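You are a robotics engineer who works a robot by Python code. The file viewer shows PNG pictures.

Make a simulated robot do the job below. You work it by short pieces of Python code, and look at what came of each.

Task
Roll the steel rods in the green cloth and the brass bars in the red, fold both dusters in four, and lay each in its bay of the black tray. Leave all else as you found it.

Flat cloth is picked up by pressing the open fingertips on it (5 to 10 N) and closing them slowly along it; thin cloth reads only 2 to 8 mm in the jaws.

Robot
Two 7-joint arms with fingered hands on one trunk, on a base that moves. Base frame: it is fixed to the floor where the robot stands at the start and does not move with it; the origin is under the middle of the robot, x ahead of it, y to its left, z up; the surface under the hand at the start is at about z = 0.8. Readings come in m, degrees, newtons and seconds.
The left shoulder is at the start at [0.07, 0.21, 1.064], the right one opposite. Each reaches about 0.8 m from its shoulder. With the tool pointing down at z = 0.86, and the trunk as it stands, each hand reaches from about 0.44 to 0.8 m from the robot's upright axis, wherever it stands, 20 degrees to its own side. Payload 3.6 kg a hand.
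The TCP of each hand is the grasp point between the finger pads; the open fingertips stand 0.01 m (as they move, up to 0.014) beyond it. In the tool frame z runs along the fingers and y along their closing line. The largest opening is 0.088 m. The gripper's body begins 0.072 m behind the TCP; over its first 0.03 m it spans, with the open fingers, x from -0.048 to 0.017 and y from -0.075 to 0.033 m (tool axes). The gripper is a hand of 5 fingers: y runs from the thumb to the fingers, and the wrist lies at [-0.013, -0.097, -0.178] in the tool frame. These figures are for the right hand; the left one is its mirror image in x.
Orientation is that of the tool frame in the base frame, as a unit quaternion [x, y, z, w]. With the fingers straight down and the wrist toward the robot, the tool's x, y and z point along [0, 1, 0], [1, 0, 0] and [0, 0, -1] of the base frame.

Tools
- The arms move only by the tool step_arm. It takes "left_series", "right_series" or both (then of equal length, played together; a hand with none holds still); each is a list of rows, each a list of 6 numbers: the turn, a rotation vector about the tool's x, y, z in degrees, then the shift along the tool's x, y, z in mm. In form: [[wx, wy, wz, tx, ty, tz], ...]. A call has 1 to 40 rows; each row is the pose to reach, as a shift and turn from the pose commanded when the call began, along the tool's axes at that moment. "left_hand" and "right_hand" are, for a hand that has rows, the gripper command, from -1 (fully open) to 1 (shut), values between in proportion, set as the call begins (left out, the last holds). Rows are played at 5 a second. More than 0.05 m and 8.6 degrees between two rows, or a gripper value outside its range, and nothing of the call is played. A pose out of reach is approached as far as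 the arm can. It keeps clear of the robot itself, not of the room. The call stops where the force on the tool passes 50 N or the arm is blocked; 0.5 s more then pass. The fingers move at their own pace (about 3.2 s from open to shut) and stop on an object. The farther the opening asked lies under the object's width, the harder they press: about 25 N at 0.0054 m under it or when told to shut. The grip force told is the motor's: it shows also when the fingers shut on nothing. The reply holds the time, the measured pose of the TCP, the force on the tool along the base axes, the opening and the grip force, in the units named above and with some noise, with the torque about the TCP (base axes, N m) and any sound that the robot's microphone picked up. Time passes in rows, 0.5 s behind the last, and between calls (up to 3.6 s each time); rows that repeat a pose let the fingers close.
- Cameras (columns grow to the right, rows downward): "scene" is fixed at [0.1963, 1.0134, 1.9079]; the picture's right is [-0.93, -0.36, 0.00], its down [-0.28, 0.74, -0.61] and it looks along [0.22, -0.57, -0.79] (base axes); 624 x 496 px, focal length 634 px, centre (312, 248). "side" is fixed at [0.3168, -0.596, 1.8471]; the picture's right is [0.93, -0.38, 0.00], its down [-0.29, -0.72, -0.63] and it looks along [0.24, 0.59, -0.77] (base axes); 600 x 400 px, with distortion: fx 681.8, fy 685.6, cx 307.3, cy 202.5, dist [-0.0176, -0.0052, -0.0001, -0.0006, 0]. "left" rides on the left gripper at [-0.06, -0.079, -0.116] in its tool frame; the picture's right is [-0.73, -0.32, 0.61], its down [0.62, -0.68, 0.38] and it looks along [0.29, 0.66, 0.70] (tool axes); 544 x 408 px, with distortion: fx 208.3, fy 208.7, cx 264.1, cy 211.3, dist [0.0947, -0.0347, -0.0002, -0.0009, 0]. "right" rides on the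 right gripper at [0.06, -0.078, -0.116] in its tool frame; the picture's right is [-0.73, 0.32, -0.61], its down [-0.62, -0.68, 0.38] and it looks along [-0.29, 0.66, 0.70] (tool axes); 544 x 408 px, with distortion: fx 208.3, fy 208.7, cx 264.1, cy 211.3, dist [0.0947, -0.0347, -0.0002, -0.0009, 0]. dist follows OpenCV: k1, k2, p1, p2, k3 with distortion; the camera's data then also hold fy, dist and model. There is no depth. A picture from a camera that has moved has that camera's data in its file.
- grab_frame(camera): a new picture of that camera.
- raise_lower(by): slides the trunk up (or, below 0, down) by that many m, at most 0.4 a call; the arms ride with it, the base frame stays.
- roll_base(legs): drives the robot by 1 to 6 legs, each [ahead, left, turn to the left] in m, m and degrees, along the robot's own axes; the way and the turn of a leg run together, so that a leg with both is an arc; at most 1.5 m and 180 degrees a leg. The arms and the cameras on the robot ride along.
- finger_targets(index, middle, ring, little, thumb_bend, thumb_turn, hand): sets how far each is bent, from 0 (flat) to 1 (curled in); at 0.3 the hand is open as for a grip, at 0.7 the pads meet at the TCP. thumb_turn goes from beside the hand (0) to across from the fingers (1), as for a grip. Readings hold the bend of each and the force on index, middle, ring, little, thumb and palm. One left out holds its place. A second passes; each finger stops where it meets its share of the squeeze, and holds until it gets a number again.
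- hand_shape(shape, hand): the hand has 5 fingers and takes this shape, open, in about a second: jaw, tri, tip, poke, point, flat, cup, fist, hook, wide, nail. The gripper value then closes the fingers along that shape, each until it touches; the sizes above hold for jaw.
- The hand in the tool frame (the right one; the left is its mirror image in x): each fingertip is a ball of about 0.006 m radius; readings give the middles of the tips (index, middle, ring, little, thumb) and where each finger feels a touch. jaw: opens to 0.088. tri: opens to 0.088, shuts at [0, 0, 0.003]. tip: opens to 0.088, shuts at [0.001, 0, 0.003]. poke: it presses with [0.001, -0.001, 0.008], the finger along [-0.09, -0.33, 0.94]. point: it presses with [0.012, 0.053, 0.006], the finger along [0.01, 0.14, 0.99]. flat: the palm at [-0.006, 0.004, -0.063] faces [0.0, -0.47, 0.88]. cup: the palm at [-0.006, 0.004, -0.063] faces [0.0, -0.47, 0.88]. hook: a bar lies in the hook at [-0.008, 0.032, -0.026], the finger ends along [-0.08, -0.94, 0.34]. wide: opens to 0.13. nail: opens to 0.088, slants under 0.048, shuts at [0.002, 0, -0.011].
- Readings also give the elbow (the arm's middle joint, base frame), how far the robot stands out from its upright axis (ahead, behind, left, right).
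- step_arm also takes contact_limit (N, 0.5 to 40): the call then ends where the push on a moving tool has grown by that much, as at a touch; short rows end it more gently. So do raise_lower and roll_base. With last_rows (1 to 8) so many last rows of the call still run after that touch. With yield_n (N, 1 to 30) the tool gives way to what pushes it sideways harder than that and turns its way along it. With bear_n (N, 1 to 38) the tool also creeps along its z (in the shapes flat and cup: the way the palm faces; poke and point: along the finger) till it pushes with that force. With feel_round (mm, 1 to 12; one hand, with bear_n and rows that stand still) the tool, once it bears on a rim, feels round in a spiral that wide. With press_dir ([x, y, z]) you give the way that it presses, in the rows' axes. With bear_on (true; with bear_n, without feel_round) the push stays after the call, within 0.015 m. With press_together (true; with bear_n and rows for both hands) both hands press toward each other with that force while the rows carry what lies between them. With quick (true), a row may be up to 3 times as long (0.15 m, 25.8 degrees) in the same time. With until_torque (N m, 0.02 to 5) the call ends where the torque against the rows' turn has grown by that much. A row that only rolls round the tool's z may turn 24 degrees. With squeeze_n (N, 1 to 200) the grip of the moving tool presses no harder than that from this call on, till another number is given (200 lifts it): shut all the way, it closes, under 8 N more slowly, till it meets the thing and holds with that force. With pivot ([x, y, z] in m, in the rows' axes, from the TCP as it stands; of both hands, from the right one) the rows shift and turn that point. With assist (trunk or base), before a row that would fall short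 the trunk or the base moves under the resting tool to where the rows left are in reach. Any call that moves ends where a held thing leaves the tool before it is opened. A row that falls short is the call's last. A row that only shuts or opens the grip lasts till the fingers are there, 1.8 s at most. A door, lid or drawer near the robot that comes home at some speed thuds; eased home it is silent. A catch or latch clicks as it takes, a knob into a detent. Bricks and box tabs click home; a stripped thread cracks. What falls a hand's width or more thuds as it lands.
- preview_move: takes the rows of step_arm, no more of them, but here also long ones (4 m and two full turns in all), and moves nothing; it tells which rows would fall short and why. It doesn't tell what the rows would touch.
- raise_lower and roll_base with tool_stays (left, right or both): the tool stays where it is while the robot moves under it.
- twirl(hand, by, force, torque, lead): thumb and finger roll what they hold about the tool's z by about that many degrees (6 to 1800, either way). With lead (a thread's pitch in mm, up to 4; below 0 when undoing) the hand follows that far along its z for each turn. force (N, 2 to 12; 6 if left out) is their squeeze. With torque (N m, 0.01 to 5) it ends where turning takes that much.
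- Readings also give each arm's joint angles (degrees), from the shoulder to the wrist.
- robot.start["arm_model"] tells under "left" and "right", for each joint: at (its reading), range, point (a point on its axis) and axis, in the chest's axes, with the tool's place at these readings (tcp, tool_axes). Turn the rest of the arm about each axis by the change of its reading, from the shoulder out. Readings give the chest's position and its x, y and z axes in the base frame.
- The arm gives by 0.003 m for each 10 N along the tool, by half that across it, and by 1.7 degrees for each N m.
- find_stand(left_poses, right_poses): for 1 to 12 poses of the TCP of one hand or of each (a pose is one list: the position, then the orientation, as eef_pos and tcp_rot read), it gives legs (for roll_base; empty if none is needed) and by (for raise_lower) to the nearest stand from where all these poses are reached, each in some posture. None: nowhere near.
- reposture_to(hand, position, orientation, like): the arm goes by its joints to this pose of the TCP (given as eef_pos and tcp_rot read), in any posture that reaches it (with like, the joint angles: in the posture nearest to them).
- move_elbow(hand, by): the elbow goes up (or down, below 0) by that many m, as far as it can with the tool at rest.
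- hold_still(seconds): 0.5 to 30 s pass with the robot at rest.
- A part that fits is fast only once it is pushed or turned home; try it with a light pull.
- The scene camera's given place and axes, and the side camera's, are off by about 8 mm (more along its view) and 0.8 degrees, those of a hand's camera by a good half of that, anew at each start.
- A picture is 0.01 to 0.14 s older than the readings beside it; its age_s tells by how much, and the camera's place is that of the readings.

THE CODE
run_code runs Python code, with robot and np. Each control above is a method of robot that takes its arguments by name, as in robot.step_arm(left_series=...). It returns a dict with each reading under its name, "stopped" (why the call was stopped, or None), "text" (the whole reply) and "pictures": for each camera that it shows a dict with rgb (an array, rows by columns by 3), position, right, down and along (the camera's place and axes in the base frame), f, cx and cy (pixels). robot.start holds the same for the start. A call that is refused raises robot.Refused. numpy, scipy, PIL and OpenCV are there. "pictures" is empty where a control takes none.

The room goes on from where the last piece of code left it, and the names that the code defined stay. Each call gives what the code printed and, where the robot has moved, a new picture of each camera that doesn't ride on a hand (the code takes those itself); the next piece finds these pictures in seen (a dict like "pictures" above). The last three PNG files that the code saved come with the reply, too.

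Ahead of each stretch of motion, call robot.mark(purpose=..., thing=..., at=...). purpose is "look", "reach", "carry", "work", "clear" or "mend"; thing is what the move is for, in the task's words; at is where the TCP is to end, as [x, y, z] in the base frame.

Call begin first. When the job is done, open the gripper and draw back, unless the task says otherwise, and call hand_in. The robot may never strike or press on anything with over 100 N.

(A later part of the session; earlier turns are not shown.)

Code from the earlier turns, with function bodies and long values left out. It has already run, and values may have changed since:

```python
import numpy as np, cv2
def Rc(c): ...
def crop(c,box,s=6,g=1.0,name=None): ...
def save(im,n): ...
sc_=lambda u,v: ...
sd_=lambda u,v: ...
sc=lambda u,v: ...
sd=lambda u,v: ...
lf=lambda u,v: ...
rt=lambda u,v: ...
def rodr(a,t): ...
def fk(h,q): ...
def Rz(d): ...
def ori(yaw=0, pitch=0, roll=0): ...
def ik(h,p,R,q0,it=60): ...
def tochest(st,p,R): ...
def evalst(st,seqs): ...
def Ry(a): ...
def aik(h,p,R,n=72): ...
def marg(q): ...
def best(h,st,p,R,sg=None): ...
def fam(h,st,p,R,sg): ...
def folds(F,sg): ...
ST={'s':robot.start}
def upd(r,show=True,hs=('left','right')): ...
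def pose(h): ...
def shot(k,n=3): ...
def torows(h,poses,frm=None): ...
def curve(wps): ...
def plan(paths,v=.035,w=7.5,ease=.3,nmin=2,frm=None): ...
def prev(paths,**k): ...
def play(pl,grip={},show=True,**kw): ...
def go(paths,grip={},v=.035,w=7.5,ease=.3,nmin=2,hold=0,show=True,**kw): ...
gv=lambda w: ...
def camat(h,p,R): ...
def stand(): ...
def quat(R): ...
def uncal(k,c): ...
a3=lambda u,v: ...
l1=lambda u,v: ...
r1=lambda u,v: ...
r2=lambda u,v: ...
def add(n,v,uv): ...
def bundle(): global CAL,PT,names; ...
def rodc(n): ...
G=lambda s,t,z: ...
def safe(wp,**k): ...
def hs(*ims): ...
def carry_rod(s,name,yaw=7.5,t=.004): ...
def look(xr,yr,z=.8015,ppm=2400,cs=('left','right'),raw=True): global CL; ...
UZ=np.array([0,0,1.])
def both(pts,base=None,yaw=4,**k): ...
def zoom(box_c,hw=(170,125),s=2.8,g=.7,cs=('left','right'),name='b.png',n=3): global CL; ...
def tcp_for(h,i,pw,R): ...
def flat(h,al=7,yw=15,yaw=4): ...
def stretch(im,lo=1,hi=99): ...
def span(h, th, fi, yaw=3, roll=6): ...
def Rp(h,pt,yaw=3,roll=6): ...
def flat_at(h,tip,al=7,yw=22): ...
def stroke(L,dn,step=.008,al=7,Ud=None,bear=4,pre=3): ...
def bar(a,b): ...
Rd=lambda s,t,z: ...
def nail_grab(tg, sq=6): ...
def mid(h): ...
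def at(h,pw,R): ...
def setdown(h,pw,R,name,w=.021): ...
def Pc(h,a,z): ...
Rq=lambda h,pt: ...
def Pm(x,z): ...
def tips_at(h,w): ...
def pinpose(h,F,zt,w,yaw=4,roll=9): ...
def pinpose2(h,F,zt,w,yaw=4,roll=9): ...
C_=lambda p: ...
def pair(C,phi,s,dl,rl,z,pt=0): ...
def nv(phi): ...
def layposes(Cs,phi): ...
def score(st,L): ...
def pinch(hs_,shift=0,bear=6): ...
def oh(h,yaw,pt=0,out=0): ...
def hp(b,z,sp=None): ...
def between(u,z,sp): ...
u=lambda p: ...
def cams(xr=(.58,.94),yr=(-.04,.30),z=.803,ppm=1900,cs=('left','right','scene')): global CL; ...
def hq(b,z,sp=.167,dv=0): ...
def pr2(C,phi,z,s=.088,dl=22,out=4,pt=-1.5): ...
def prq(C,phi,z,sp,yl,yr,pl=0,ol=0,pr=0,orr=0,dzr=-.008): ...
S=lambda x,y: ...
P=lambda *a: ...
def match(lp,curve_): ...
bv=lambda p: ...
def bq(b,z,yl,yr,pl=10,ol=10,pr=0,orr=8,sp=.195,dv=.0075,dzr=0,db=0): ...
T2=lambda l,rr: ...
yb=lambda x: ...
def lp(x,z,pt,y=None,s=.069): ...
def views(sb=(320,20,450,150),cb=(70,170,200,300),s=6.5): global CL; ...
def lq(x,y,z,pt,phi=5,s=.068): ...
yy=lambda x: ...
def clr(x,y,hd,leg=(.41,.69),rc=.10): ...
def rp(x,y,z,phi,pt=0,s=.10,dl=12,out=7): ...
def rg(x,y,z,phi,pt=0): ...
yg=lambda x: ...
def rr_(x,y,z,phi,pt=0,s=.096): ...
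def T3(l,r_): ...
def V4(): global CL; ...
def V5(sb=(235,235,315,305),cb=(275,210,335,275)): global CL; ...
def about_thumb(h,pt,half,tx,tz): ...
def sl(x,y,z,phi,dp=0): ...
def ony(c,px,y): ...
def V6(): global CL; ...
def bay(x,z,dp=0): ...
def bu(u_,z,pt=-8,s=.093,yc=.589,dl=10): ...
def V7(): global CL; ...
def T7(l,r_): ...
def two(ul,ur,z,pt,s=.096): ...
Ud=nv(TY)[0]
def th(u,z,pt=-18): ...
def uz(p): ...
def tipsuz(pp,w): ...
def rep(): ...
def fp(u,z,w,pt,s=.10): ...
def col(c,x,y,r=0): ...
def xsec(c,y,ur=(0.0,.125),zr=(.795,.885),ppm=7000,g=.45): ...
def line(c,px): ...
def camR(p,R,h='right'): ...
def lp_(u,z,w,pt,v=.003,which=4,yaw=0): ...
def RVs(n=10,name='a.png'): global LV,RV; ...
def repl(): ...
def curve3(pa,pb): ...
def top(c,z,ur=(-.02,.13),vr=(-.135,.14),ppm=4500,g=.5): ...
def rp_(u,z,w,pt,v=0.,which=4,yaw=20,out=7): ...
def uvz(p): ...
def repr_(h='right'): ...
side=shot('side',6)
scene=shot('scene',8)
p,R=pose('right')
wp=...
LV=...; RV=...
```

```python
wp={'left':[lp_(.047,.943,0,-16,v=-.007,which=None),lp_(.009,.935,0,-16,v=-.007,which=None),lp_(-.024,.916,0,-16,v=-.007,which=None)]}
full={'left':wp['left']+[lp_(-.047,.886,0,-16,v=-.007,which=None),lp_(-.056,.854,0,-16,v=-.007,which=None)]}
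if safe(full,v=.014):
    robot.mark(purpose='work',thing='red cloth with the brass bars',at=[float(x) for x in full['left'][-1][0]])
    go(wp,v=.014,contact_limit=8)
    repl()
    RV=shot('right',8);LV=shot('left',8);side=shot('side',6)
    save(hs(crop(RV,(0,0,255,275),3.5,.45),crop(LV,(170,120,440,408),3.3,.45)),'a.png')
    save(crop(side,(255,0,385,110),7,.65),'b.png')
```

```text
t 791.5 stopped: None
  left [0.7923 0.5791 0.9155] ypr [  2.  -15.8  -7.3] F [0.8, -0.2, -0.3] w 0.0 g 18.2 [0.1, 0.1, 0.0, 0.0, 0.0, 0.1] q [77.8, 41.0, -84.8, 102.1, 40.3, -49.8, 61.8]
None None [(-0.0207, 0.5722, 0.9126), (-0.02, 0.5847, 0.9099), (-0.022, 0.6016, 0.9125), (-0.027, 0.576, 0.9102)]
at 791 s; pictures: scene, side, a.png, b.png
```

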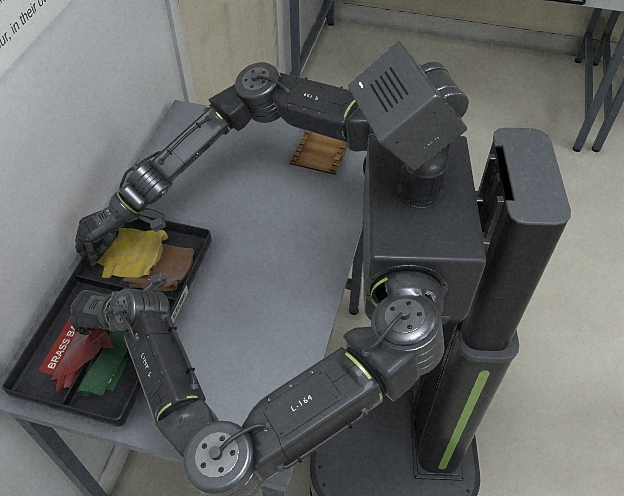

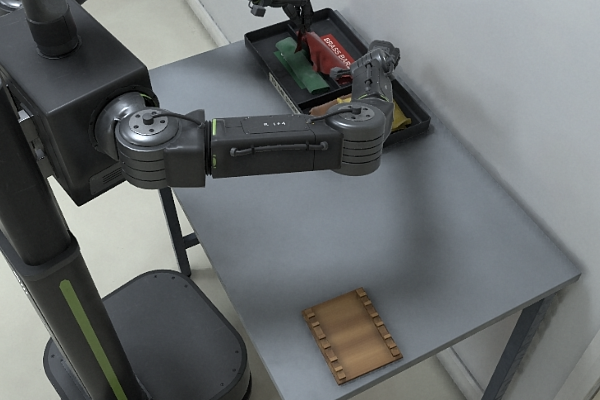

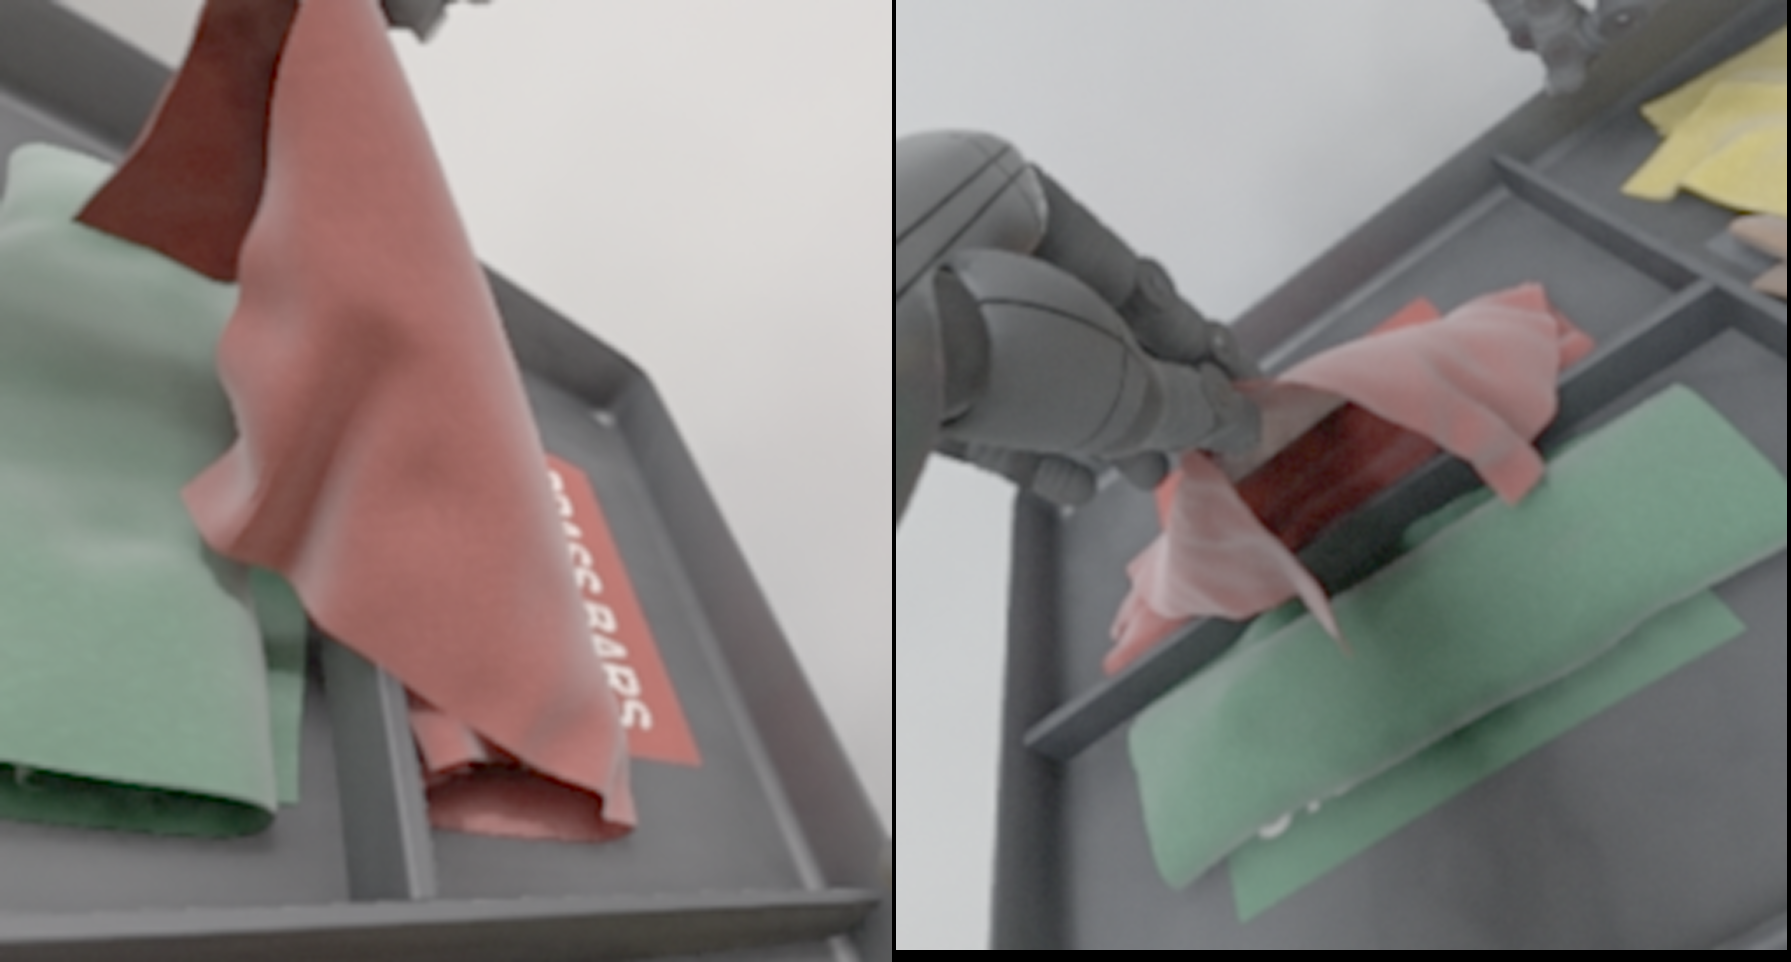

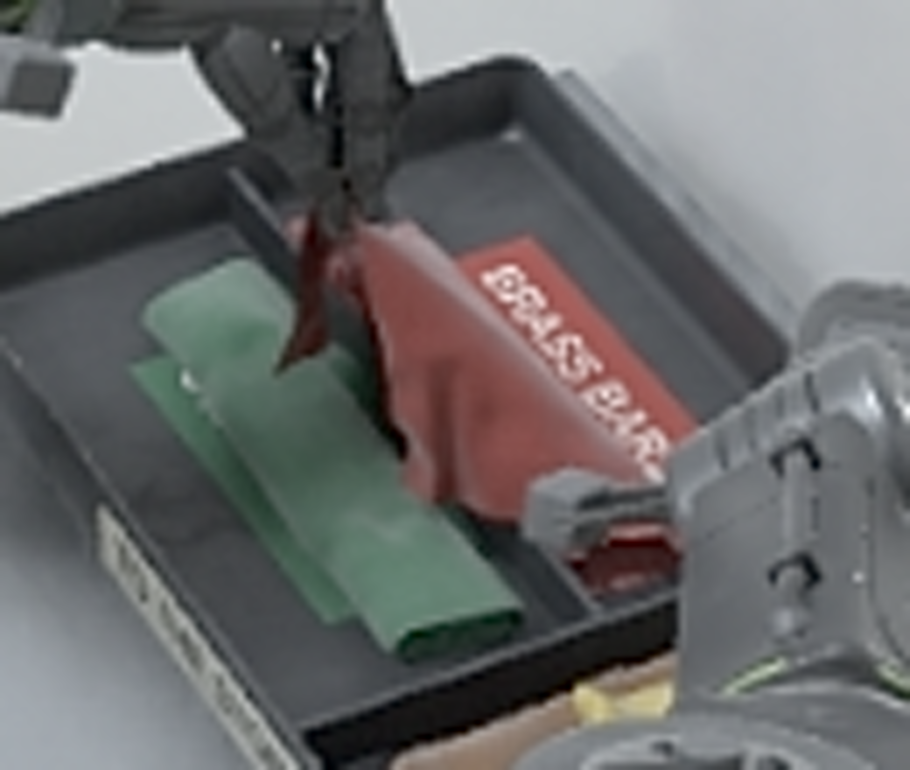

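```python
wp={'left':[lp_(-.046,.887,0,-16,v=-.005,which=None),lp_(-.056,.856,0,-16,v=-.005,which=None)]}
go(wp,v=.012,contact_limit=6)
repl()
RV=shot('right',8);LV=shot('left',8);side=shot('side',6)
save(hs(crop(RV,(0,20,255,275),3.5,.45),crop(LV,(150,100,440,408),3.0,.45)),'a.png')
save(crop(side,(255,0,385,110),7,.65),'b.png')
```

```text
t 794.7 stopped: None
  left [0.7605 0.5792 0.8559] ypr [  2.  -15.9  -7.2] F [1.0, -0.1, 0.5] w 0.0 g 18.0 [0.0, 0.0, 0.0, 0.0, 0.0, 0.0] q [70.3, 44.3, -86.7, 106.7, 29.0, -47.5, 68.5]
None None [(-0.0524, 0.5723, 0.853), (-0.0517, 0.5848, 0.8503), (-0.0536, 0.6017, 0.8529), (-0.0587, 0.5761, 0.8506)]
at 795 s; pictures: scene, side, a.png, b.png
```

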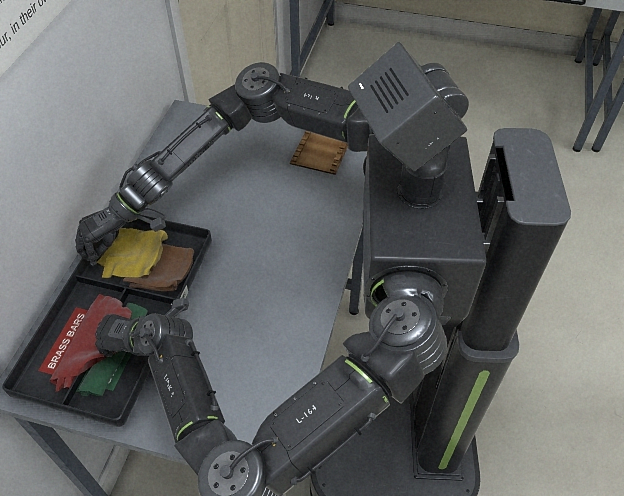

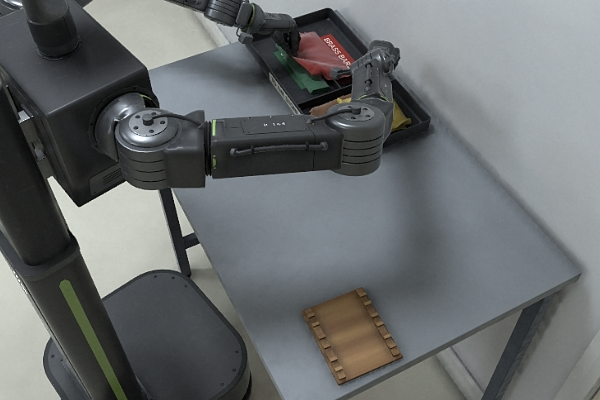

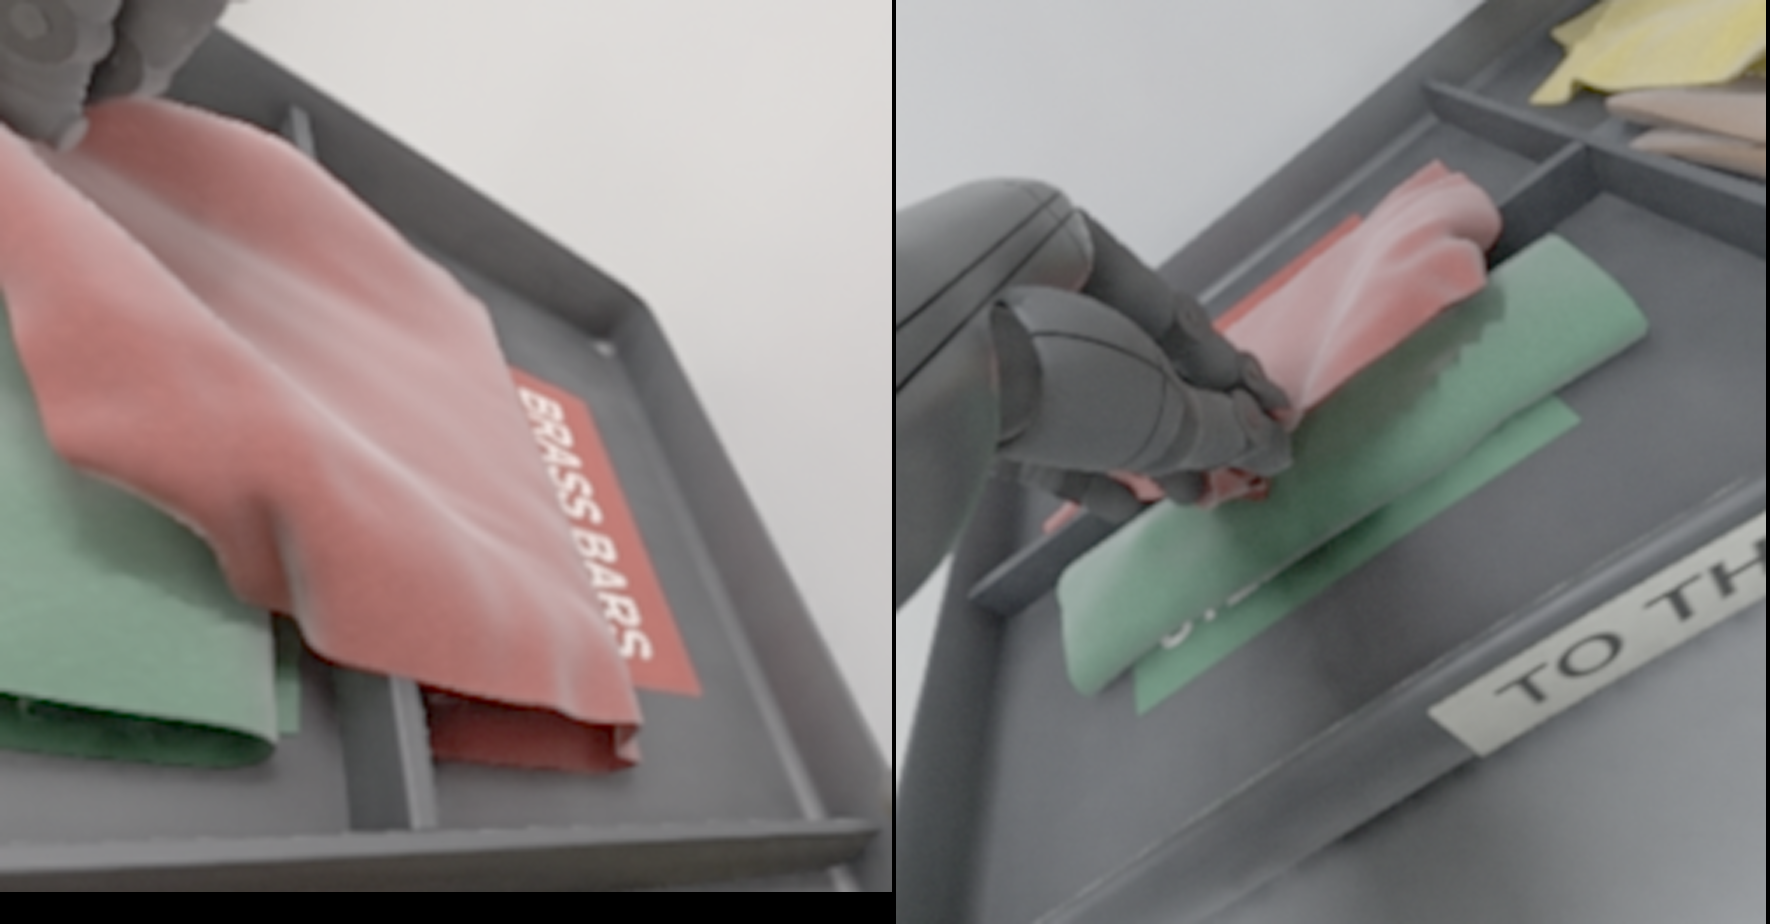

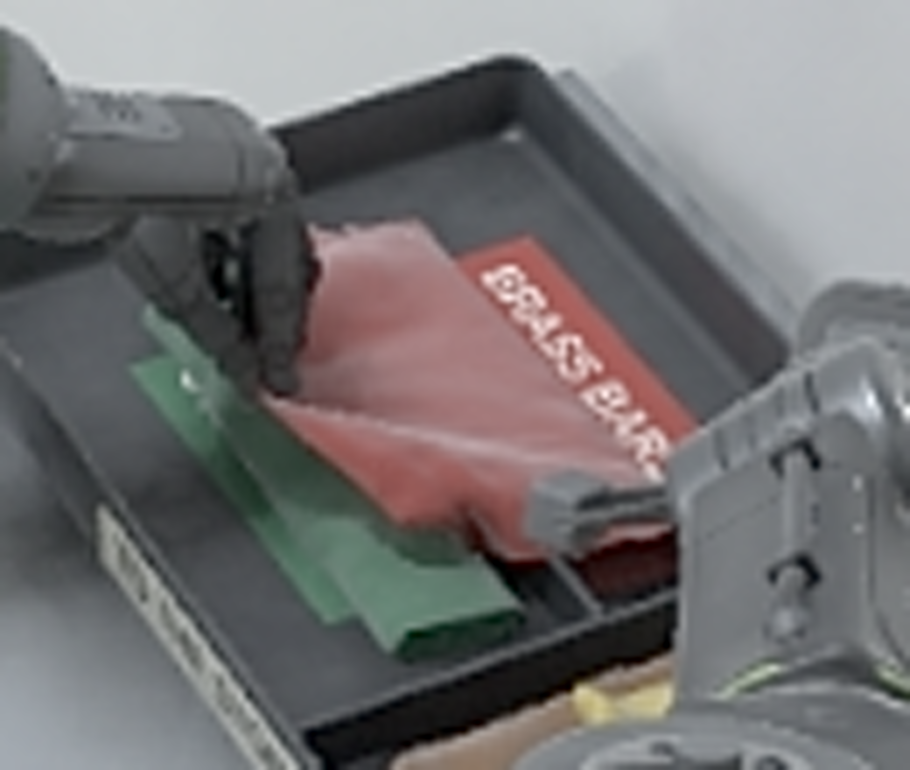

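```python
def bu2(u,z,pt=-8,s=.10): return bu(u,z,pt,s=s,yc=.579)
p,R=pose('left')
robot.mark(purpose='clear',thing='red cloth',at=[float(x) for x in bu2(.028,.875)['left'][0]])
upd(robot.step_arm(left_series=torows('left',[(p-Ud*k*.0025+UZ*k*.0004,R) for k in range(1,7)]),left_hand=gv(.032)),True,('left',))
tgt=bu2(.028,.878)
print({h:uvz(tgt[h][0]) for h in tgt},tipsuz(tgt,.032))
wp={'left':[lp_(-.072,.874,0,-15,v=-.003,which=None,yaw=-1),lp_(-.03,.888,0,-11,v=.022,which=None,yaw=-3),tgt['left']]}
if safe(wp,v=.022):
    robot.mark(purpose='reach',thing='red cloth with the brass bars',at=[float(x) for x in tgt['left'][0]])
    go(wp,v=.022)
    RV=shot('right',8);LV=shot('left',8);side=shot('side',6)
    save(hs(crop(RV,(0,20,255,275),3.5,.45),crop(LV,(150,130,450,408),3.2,.45)),'a.png')
    save(np.vstack([top(LV,.828,ur=(-.08,.07)),top(RV,.828,ur=(-.08,.07))]),'b.png')
```

```text
t 796.5 stopped: None
  left [0.7452 0.5778 0.8579] ypr [  2.  -15.9  -7.2] F [0.3, -0.2, 1.0] w 0.0316 g 0.0 [0.0, 0.0, 0.0, 0.0, 0.0, 0.1] q [69.5, 46.3, -86.3, 110.5, 27.9, -49.1, 69.6]
{'left': (0.0271, 0.04, 0.878), 'right': (0.0271, -0.06, 0.878)} {'left': [(0.0481, 0.6246, 0.8787), (0.0505, 0.6385, 0.877), (0.0526, 0.6527, 0.8782), (0.0546, 0.6668, 0.8866), (0.0059, 0.6324, 0.872)], 'right': [(0.0481, 0.5424, 0.8787), (0.0505, 0.529, 0.877), (0.0526, 0.5152, 0.8782), (0.0546, 0.5014, 0.8866), (0.0059, 0.5269, 0.872)]}
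t 798.8 stopped: None
  left [0.8388 0.6319 0.8785] ypr [-3.5 -8.1 -7.3] F [0.1, 0.0, 0.1] w 0.0316 g 0.0 [0.1, 0.0, 0.0, 0.0, 0.1, 0.1] q [80.7, 34.8, -89.1, 76.4, 69.6, -39.6, 29.5]
at 799 s; pictures: scene, side, a.png, b.png
```

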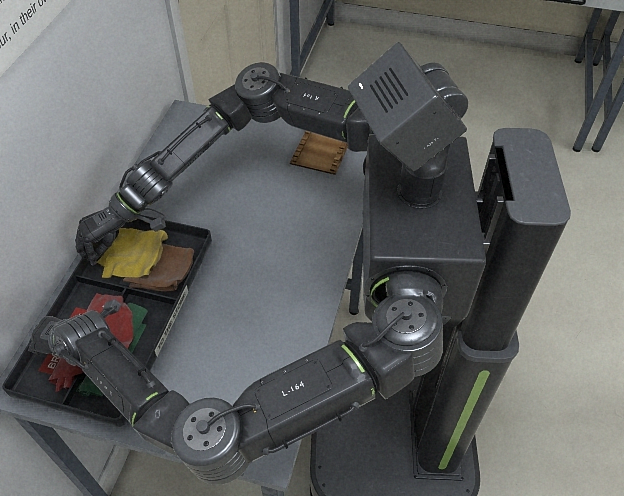

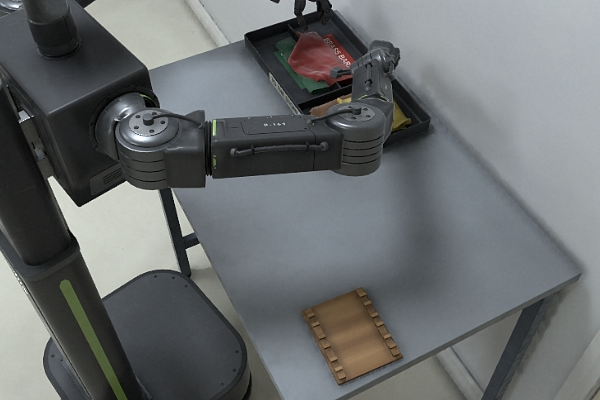

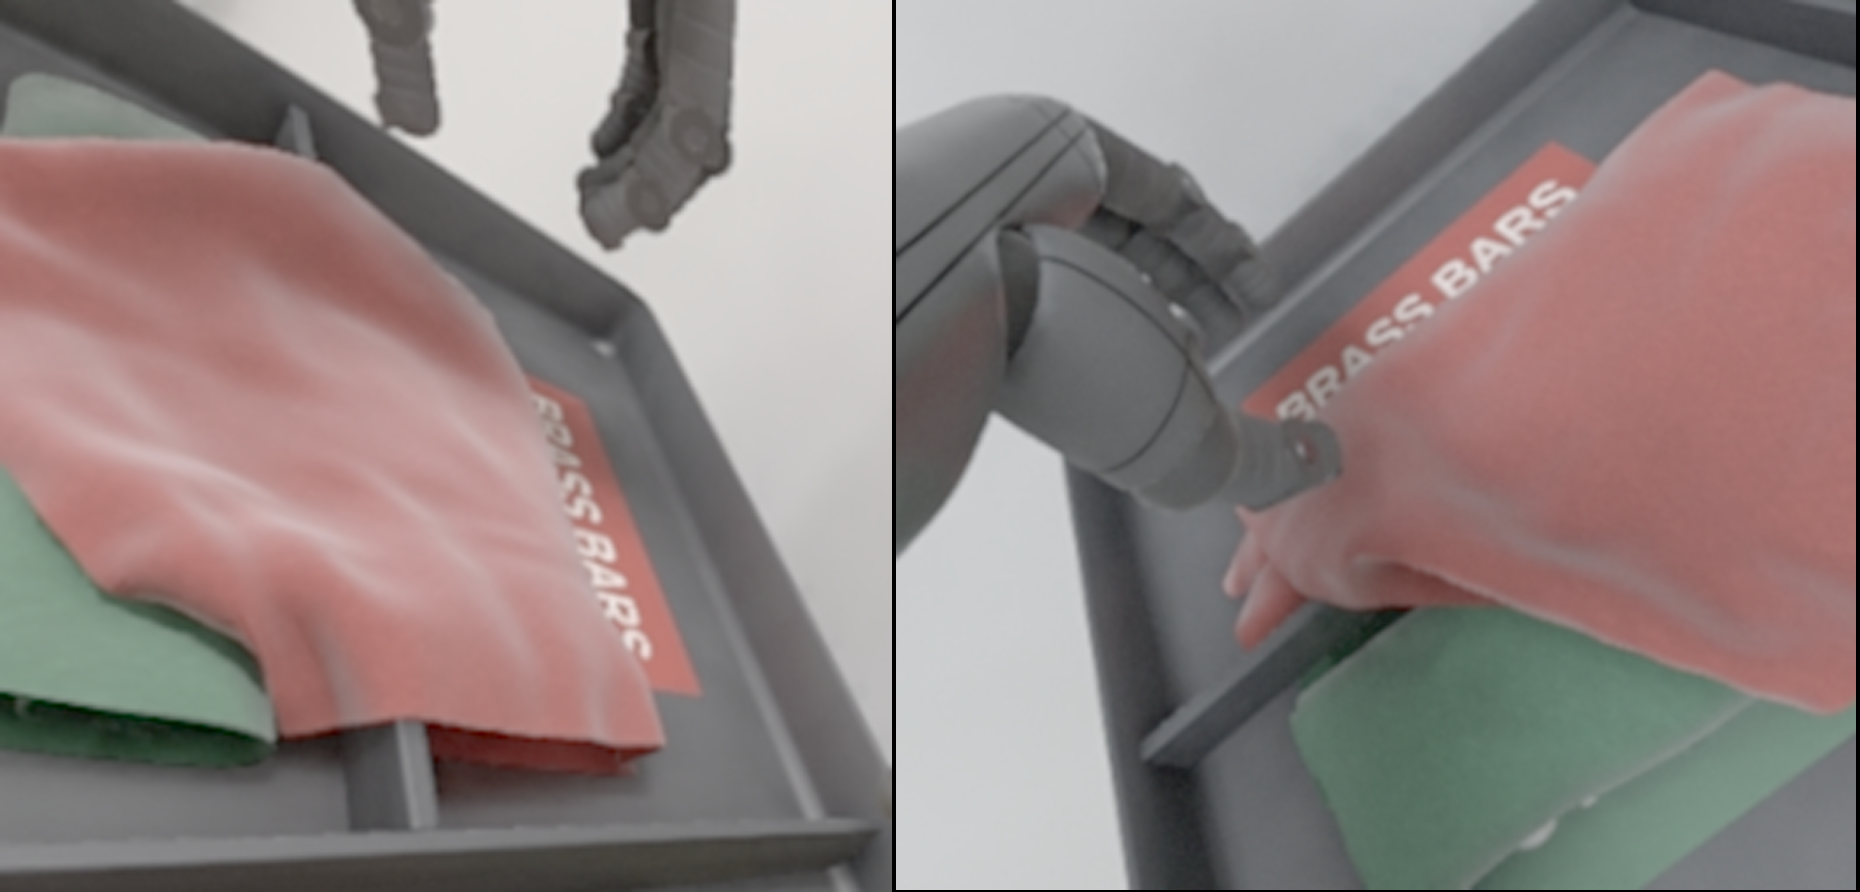

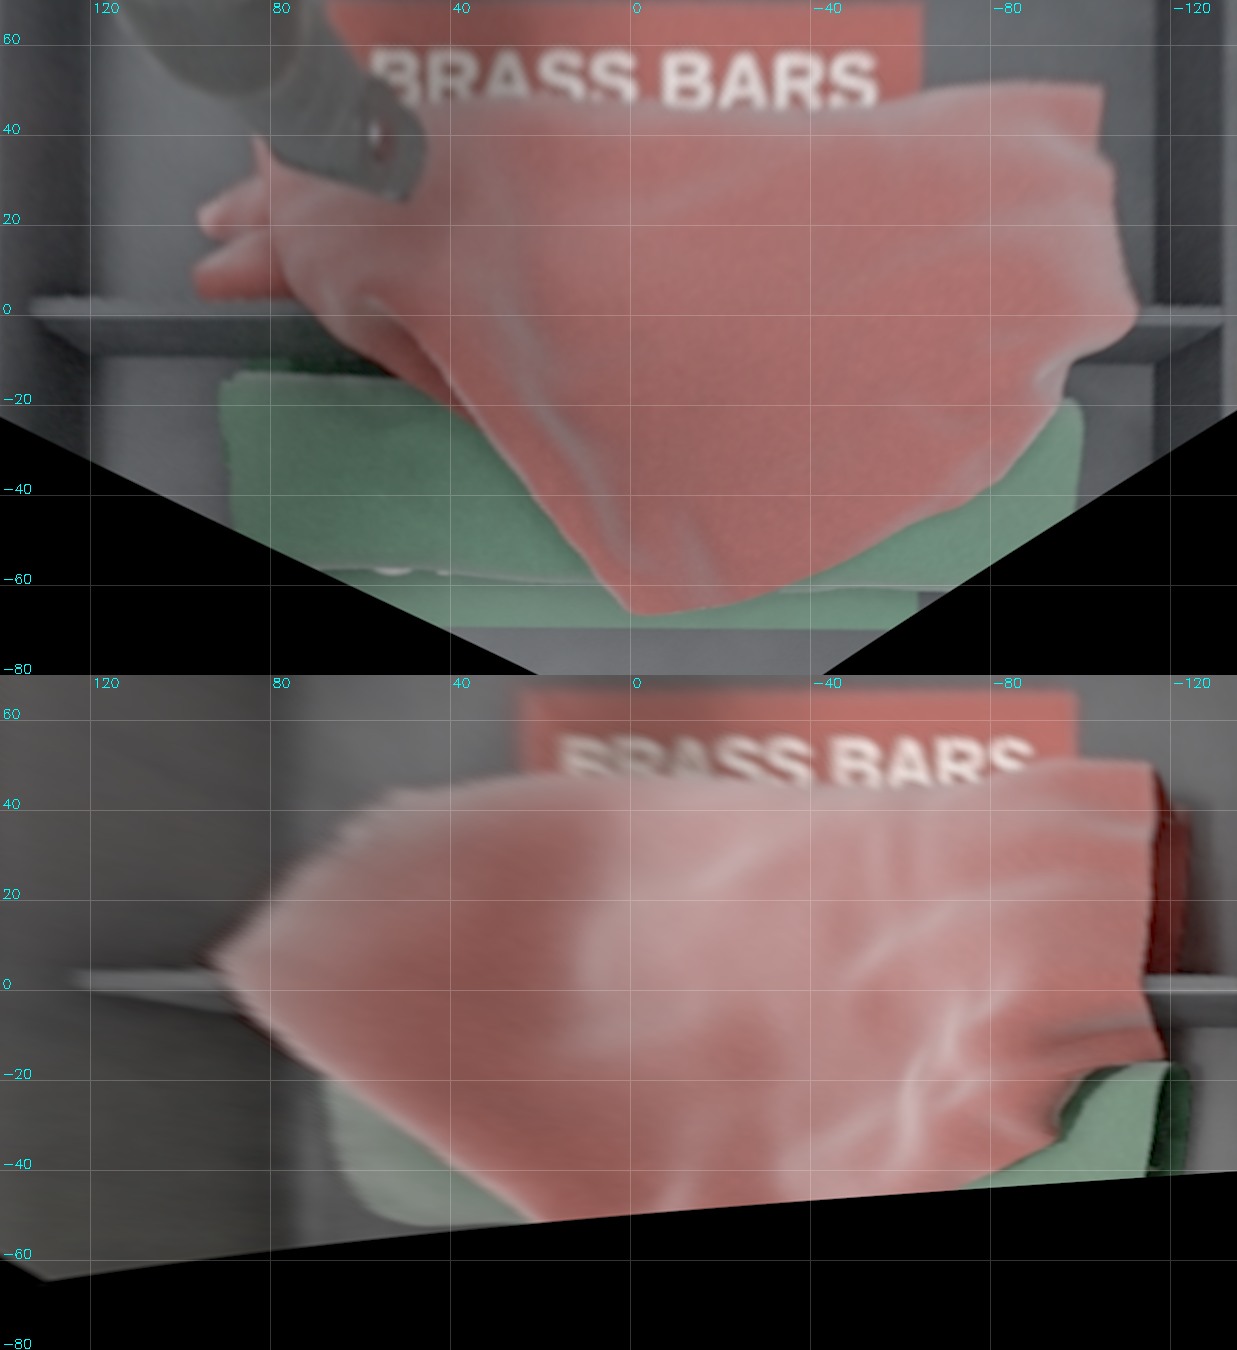

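```python
LV=shot('left',14);side=shot('side',14);scene=shot('scene',14)
save(crop(LV,(235,250,385,370),9,.4),'a.png')
save(hs(crop(side,(275,15,365,95),10,.6),crop(scene,(40,335,120,415),10,.6)),'b.png')
print(uvz(LV['position']),uvz(RV['position']))
```

```text
(-0.0834, 0.011, 0.9933) (-0.0524, -0.2068, 0.9432)
at 799 s; pictures: a.png, b.png
```

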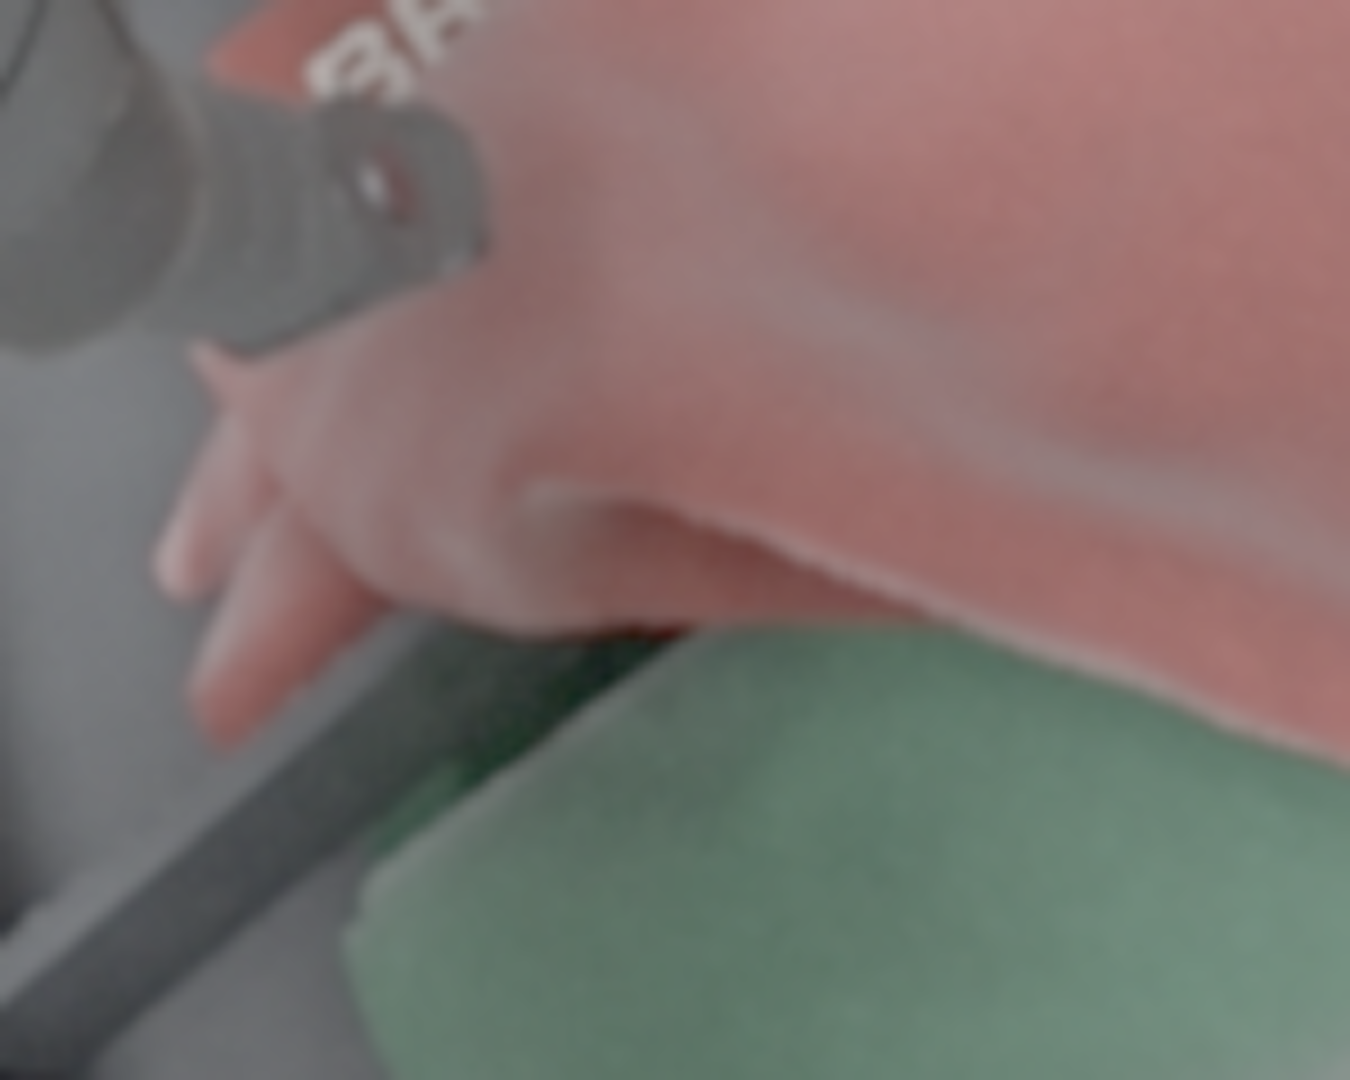

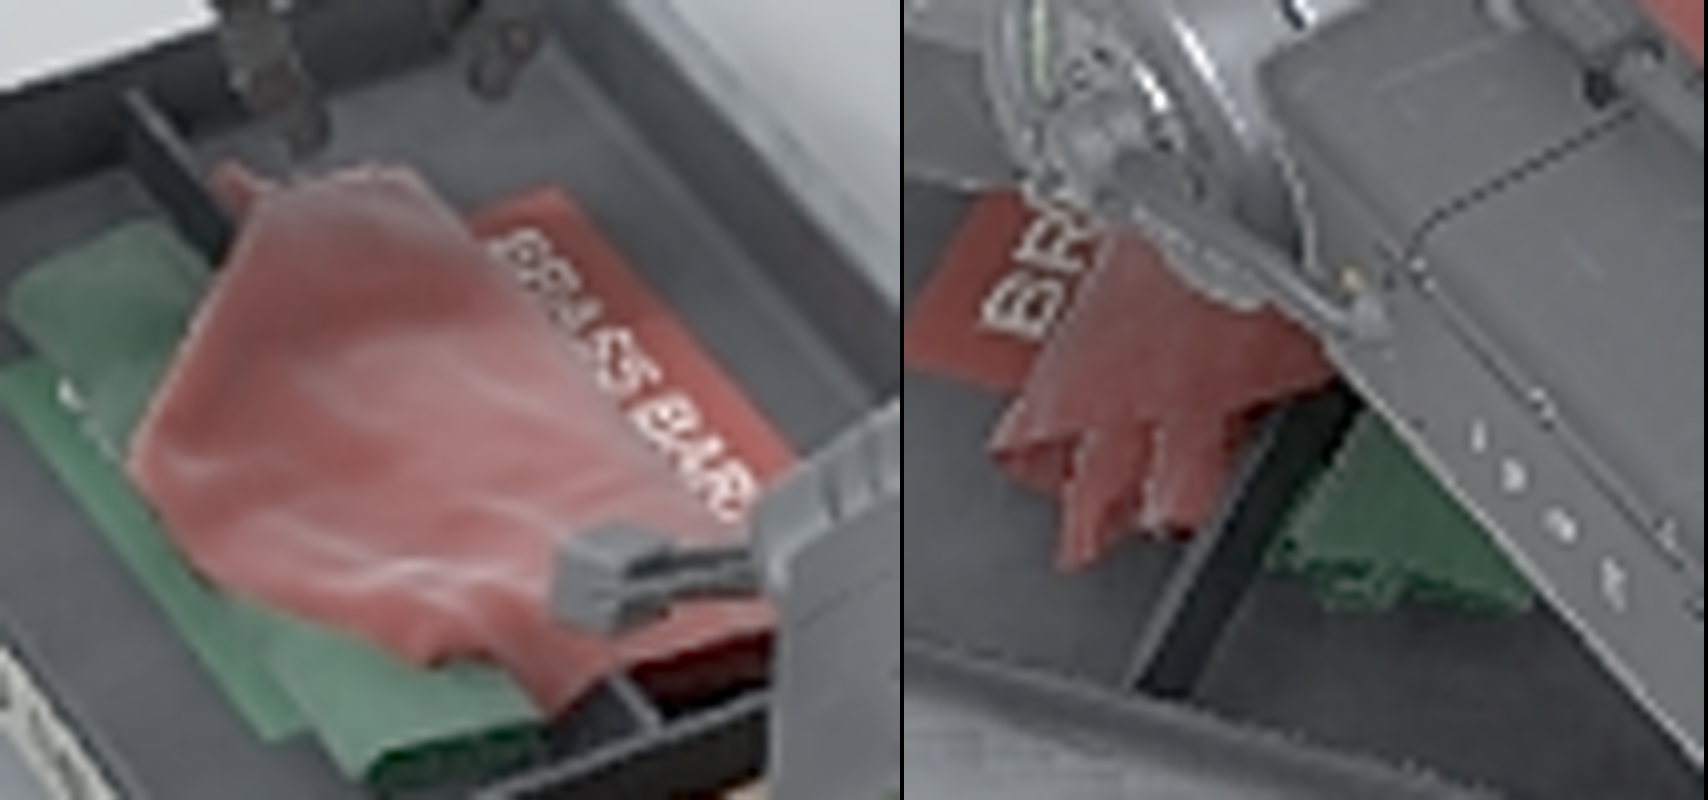

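```python
for pt in (-3,-5):
    tg=bu2(.031,.8305,pt,s=.096)
    print(pt,tipsuz(tg,.024))
pre=bu2(.031,.845,-4,s=.096)
wp={'left':[bu2(.031,.862,-6,s=.098)['left'],pre['left']],'right':[rp_(.05,.875,0,-13,v=-.105,yaw=32,out=4,which=None),pre['right']]}
print(safe(wp,v=.02))
seq=[bu2(.031,.83,-4,s=.096),bu2(.04,.87,-6,s=.096),bu2(.07,.905,-10,s=.096),bu2(.11,.905,-14,s=.096),bu2(.05,.86,-10,s=.096)]
full={h:wp[h]+[q[h] for q in seq] for h in wp}
print(safe(full,v=.03))
print(ST['s']['right_width'],ST['s']['left_width'])
```

```text
-3 {'left': [(0.047, 0.623, 0.8291), (0.0494, 0.6368, 0.8274), (0.0518, 0.6511, 0.8286), (0.0547, 0.6651, 0.837), (0.0124, 0.6306, 0.8266)], 'right': [(0.047, 0.5439, 0.8291), (0.0494, 0.5305, 0.8274), (0.0518, 0.5167, 0.8286), (0.0547, 0.5032, 0.837), (0.0124, 0.5298, 0.8266)]}
-5 {'left': [(0.0471, 0.623, 0.8297), (0.0495, 0.6369, 0.828), (0.0517, 0.6511, 0.8293), (0.0543, 0.6652, 0.8376), (0.0126, 0.6306, 0.826)], 'right': [(0.0471, 0.5438, 0.8297), (0.0495, 0.5304, 0.828), (0.0517, 0.5166, 0.8293), (0.0543, 0.503, 0.8376), (0.0126, 0.5299, 0.826)]}
True
True
0.0 0.0316
at 799 s; pictures: scene, side
```

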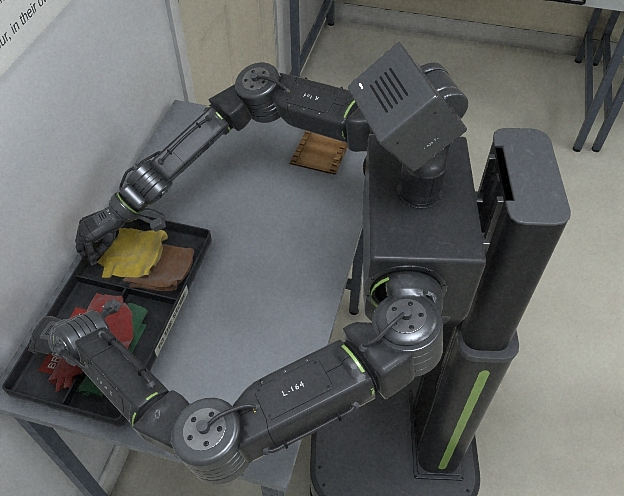

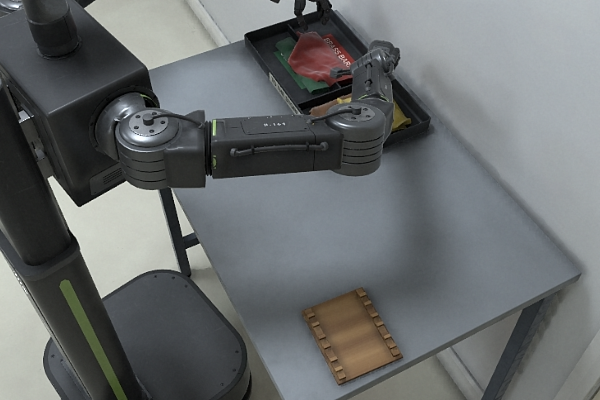

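```python
pre=bu2(.031,.843,-4,s=.096)
wp={'left':[bu2(.030,.866,-6,s=.098)['left'],pre['left']],'right':[rp_(.05,.873,0,-13,v=-.105,yaw=32,out=4,which=None),bu2(.033,.857,-5,s=.108)['right'],pre['right']]}
if safe(wp,v=.018):
    robot.mark(purpose='reach',thing='red cloth with the brass bars',at=[float(x) for x in pre['right'][0]])
    go(wp,grip={'left':gv(.025),'right':gv(.025)},v=.018)
    repr_('left');repr_('right')
    RV=shot('right',8);LV=shot('left',8)
    save(hs(crop(LV,(170,150,470,408),3.2,.45),crop(RV,(74,150,374,408),3.2,.45)),'a.png')
    save(np.vstack([top(LV,.826,ur=(-.04,.08)),top(RV,.826,ur=(-.04,.08))]),'b.png')
```

```text
t 802.3 stopped: None
  left [0.8417 0.6297 0.8428] ypr [-4.5 -4.2 -6.9] F [0.0, -0.2, 0.4] w 0.0232 g 0.1 [0.1, 0.1, 0.1, 0.0, 0.0, 0.0] q [78.9, 30.8, -90.8, 69.6, 73.9, -39.5, 24.0]
  right [0.8508 0.5331 0.8432] ypr [14.9 -3.9  7.2] F [-0.3, -0.4, -0.8] w 0.0255 g 0.1 [0.1, 0.0, 0.0, 0.0, 0.0, 0.1] q [78.5, 12.4, -91.7, 71.2, 42.7, -60.9, 77.2]
left None None [(0.0476, 0.0301, 0.8415), (0.0503, 0.0432, 0.84), (0.0528, 0.0571, 0.8412), (0.0561, 0.0698, 0.8505), (0.0115, 0.0417, 0.8384)]
right None None [(0.0485, -0.0497, 0.8413), (0.0508, -0.0644, 0.8403), (0.0536, -0.0777, 0.8415), (0.057, -0.0915, 0.8494), (0.0121, -0.0625, 0.8403)]
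at 802 s; pictures: scene, side, a.png, b.png
```

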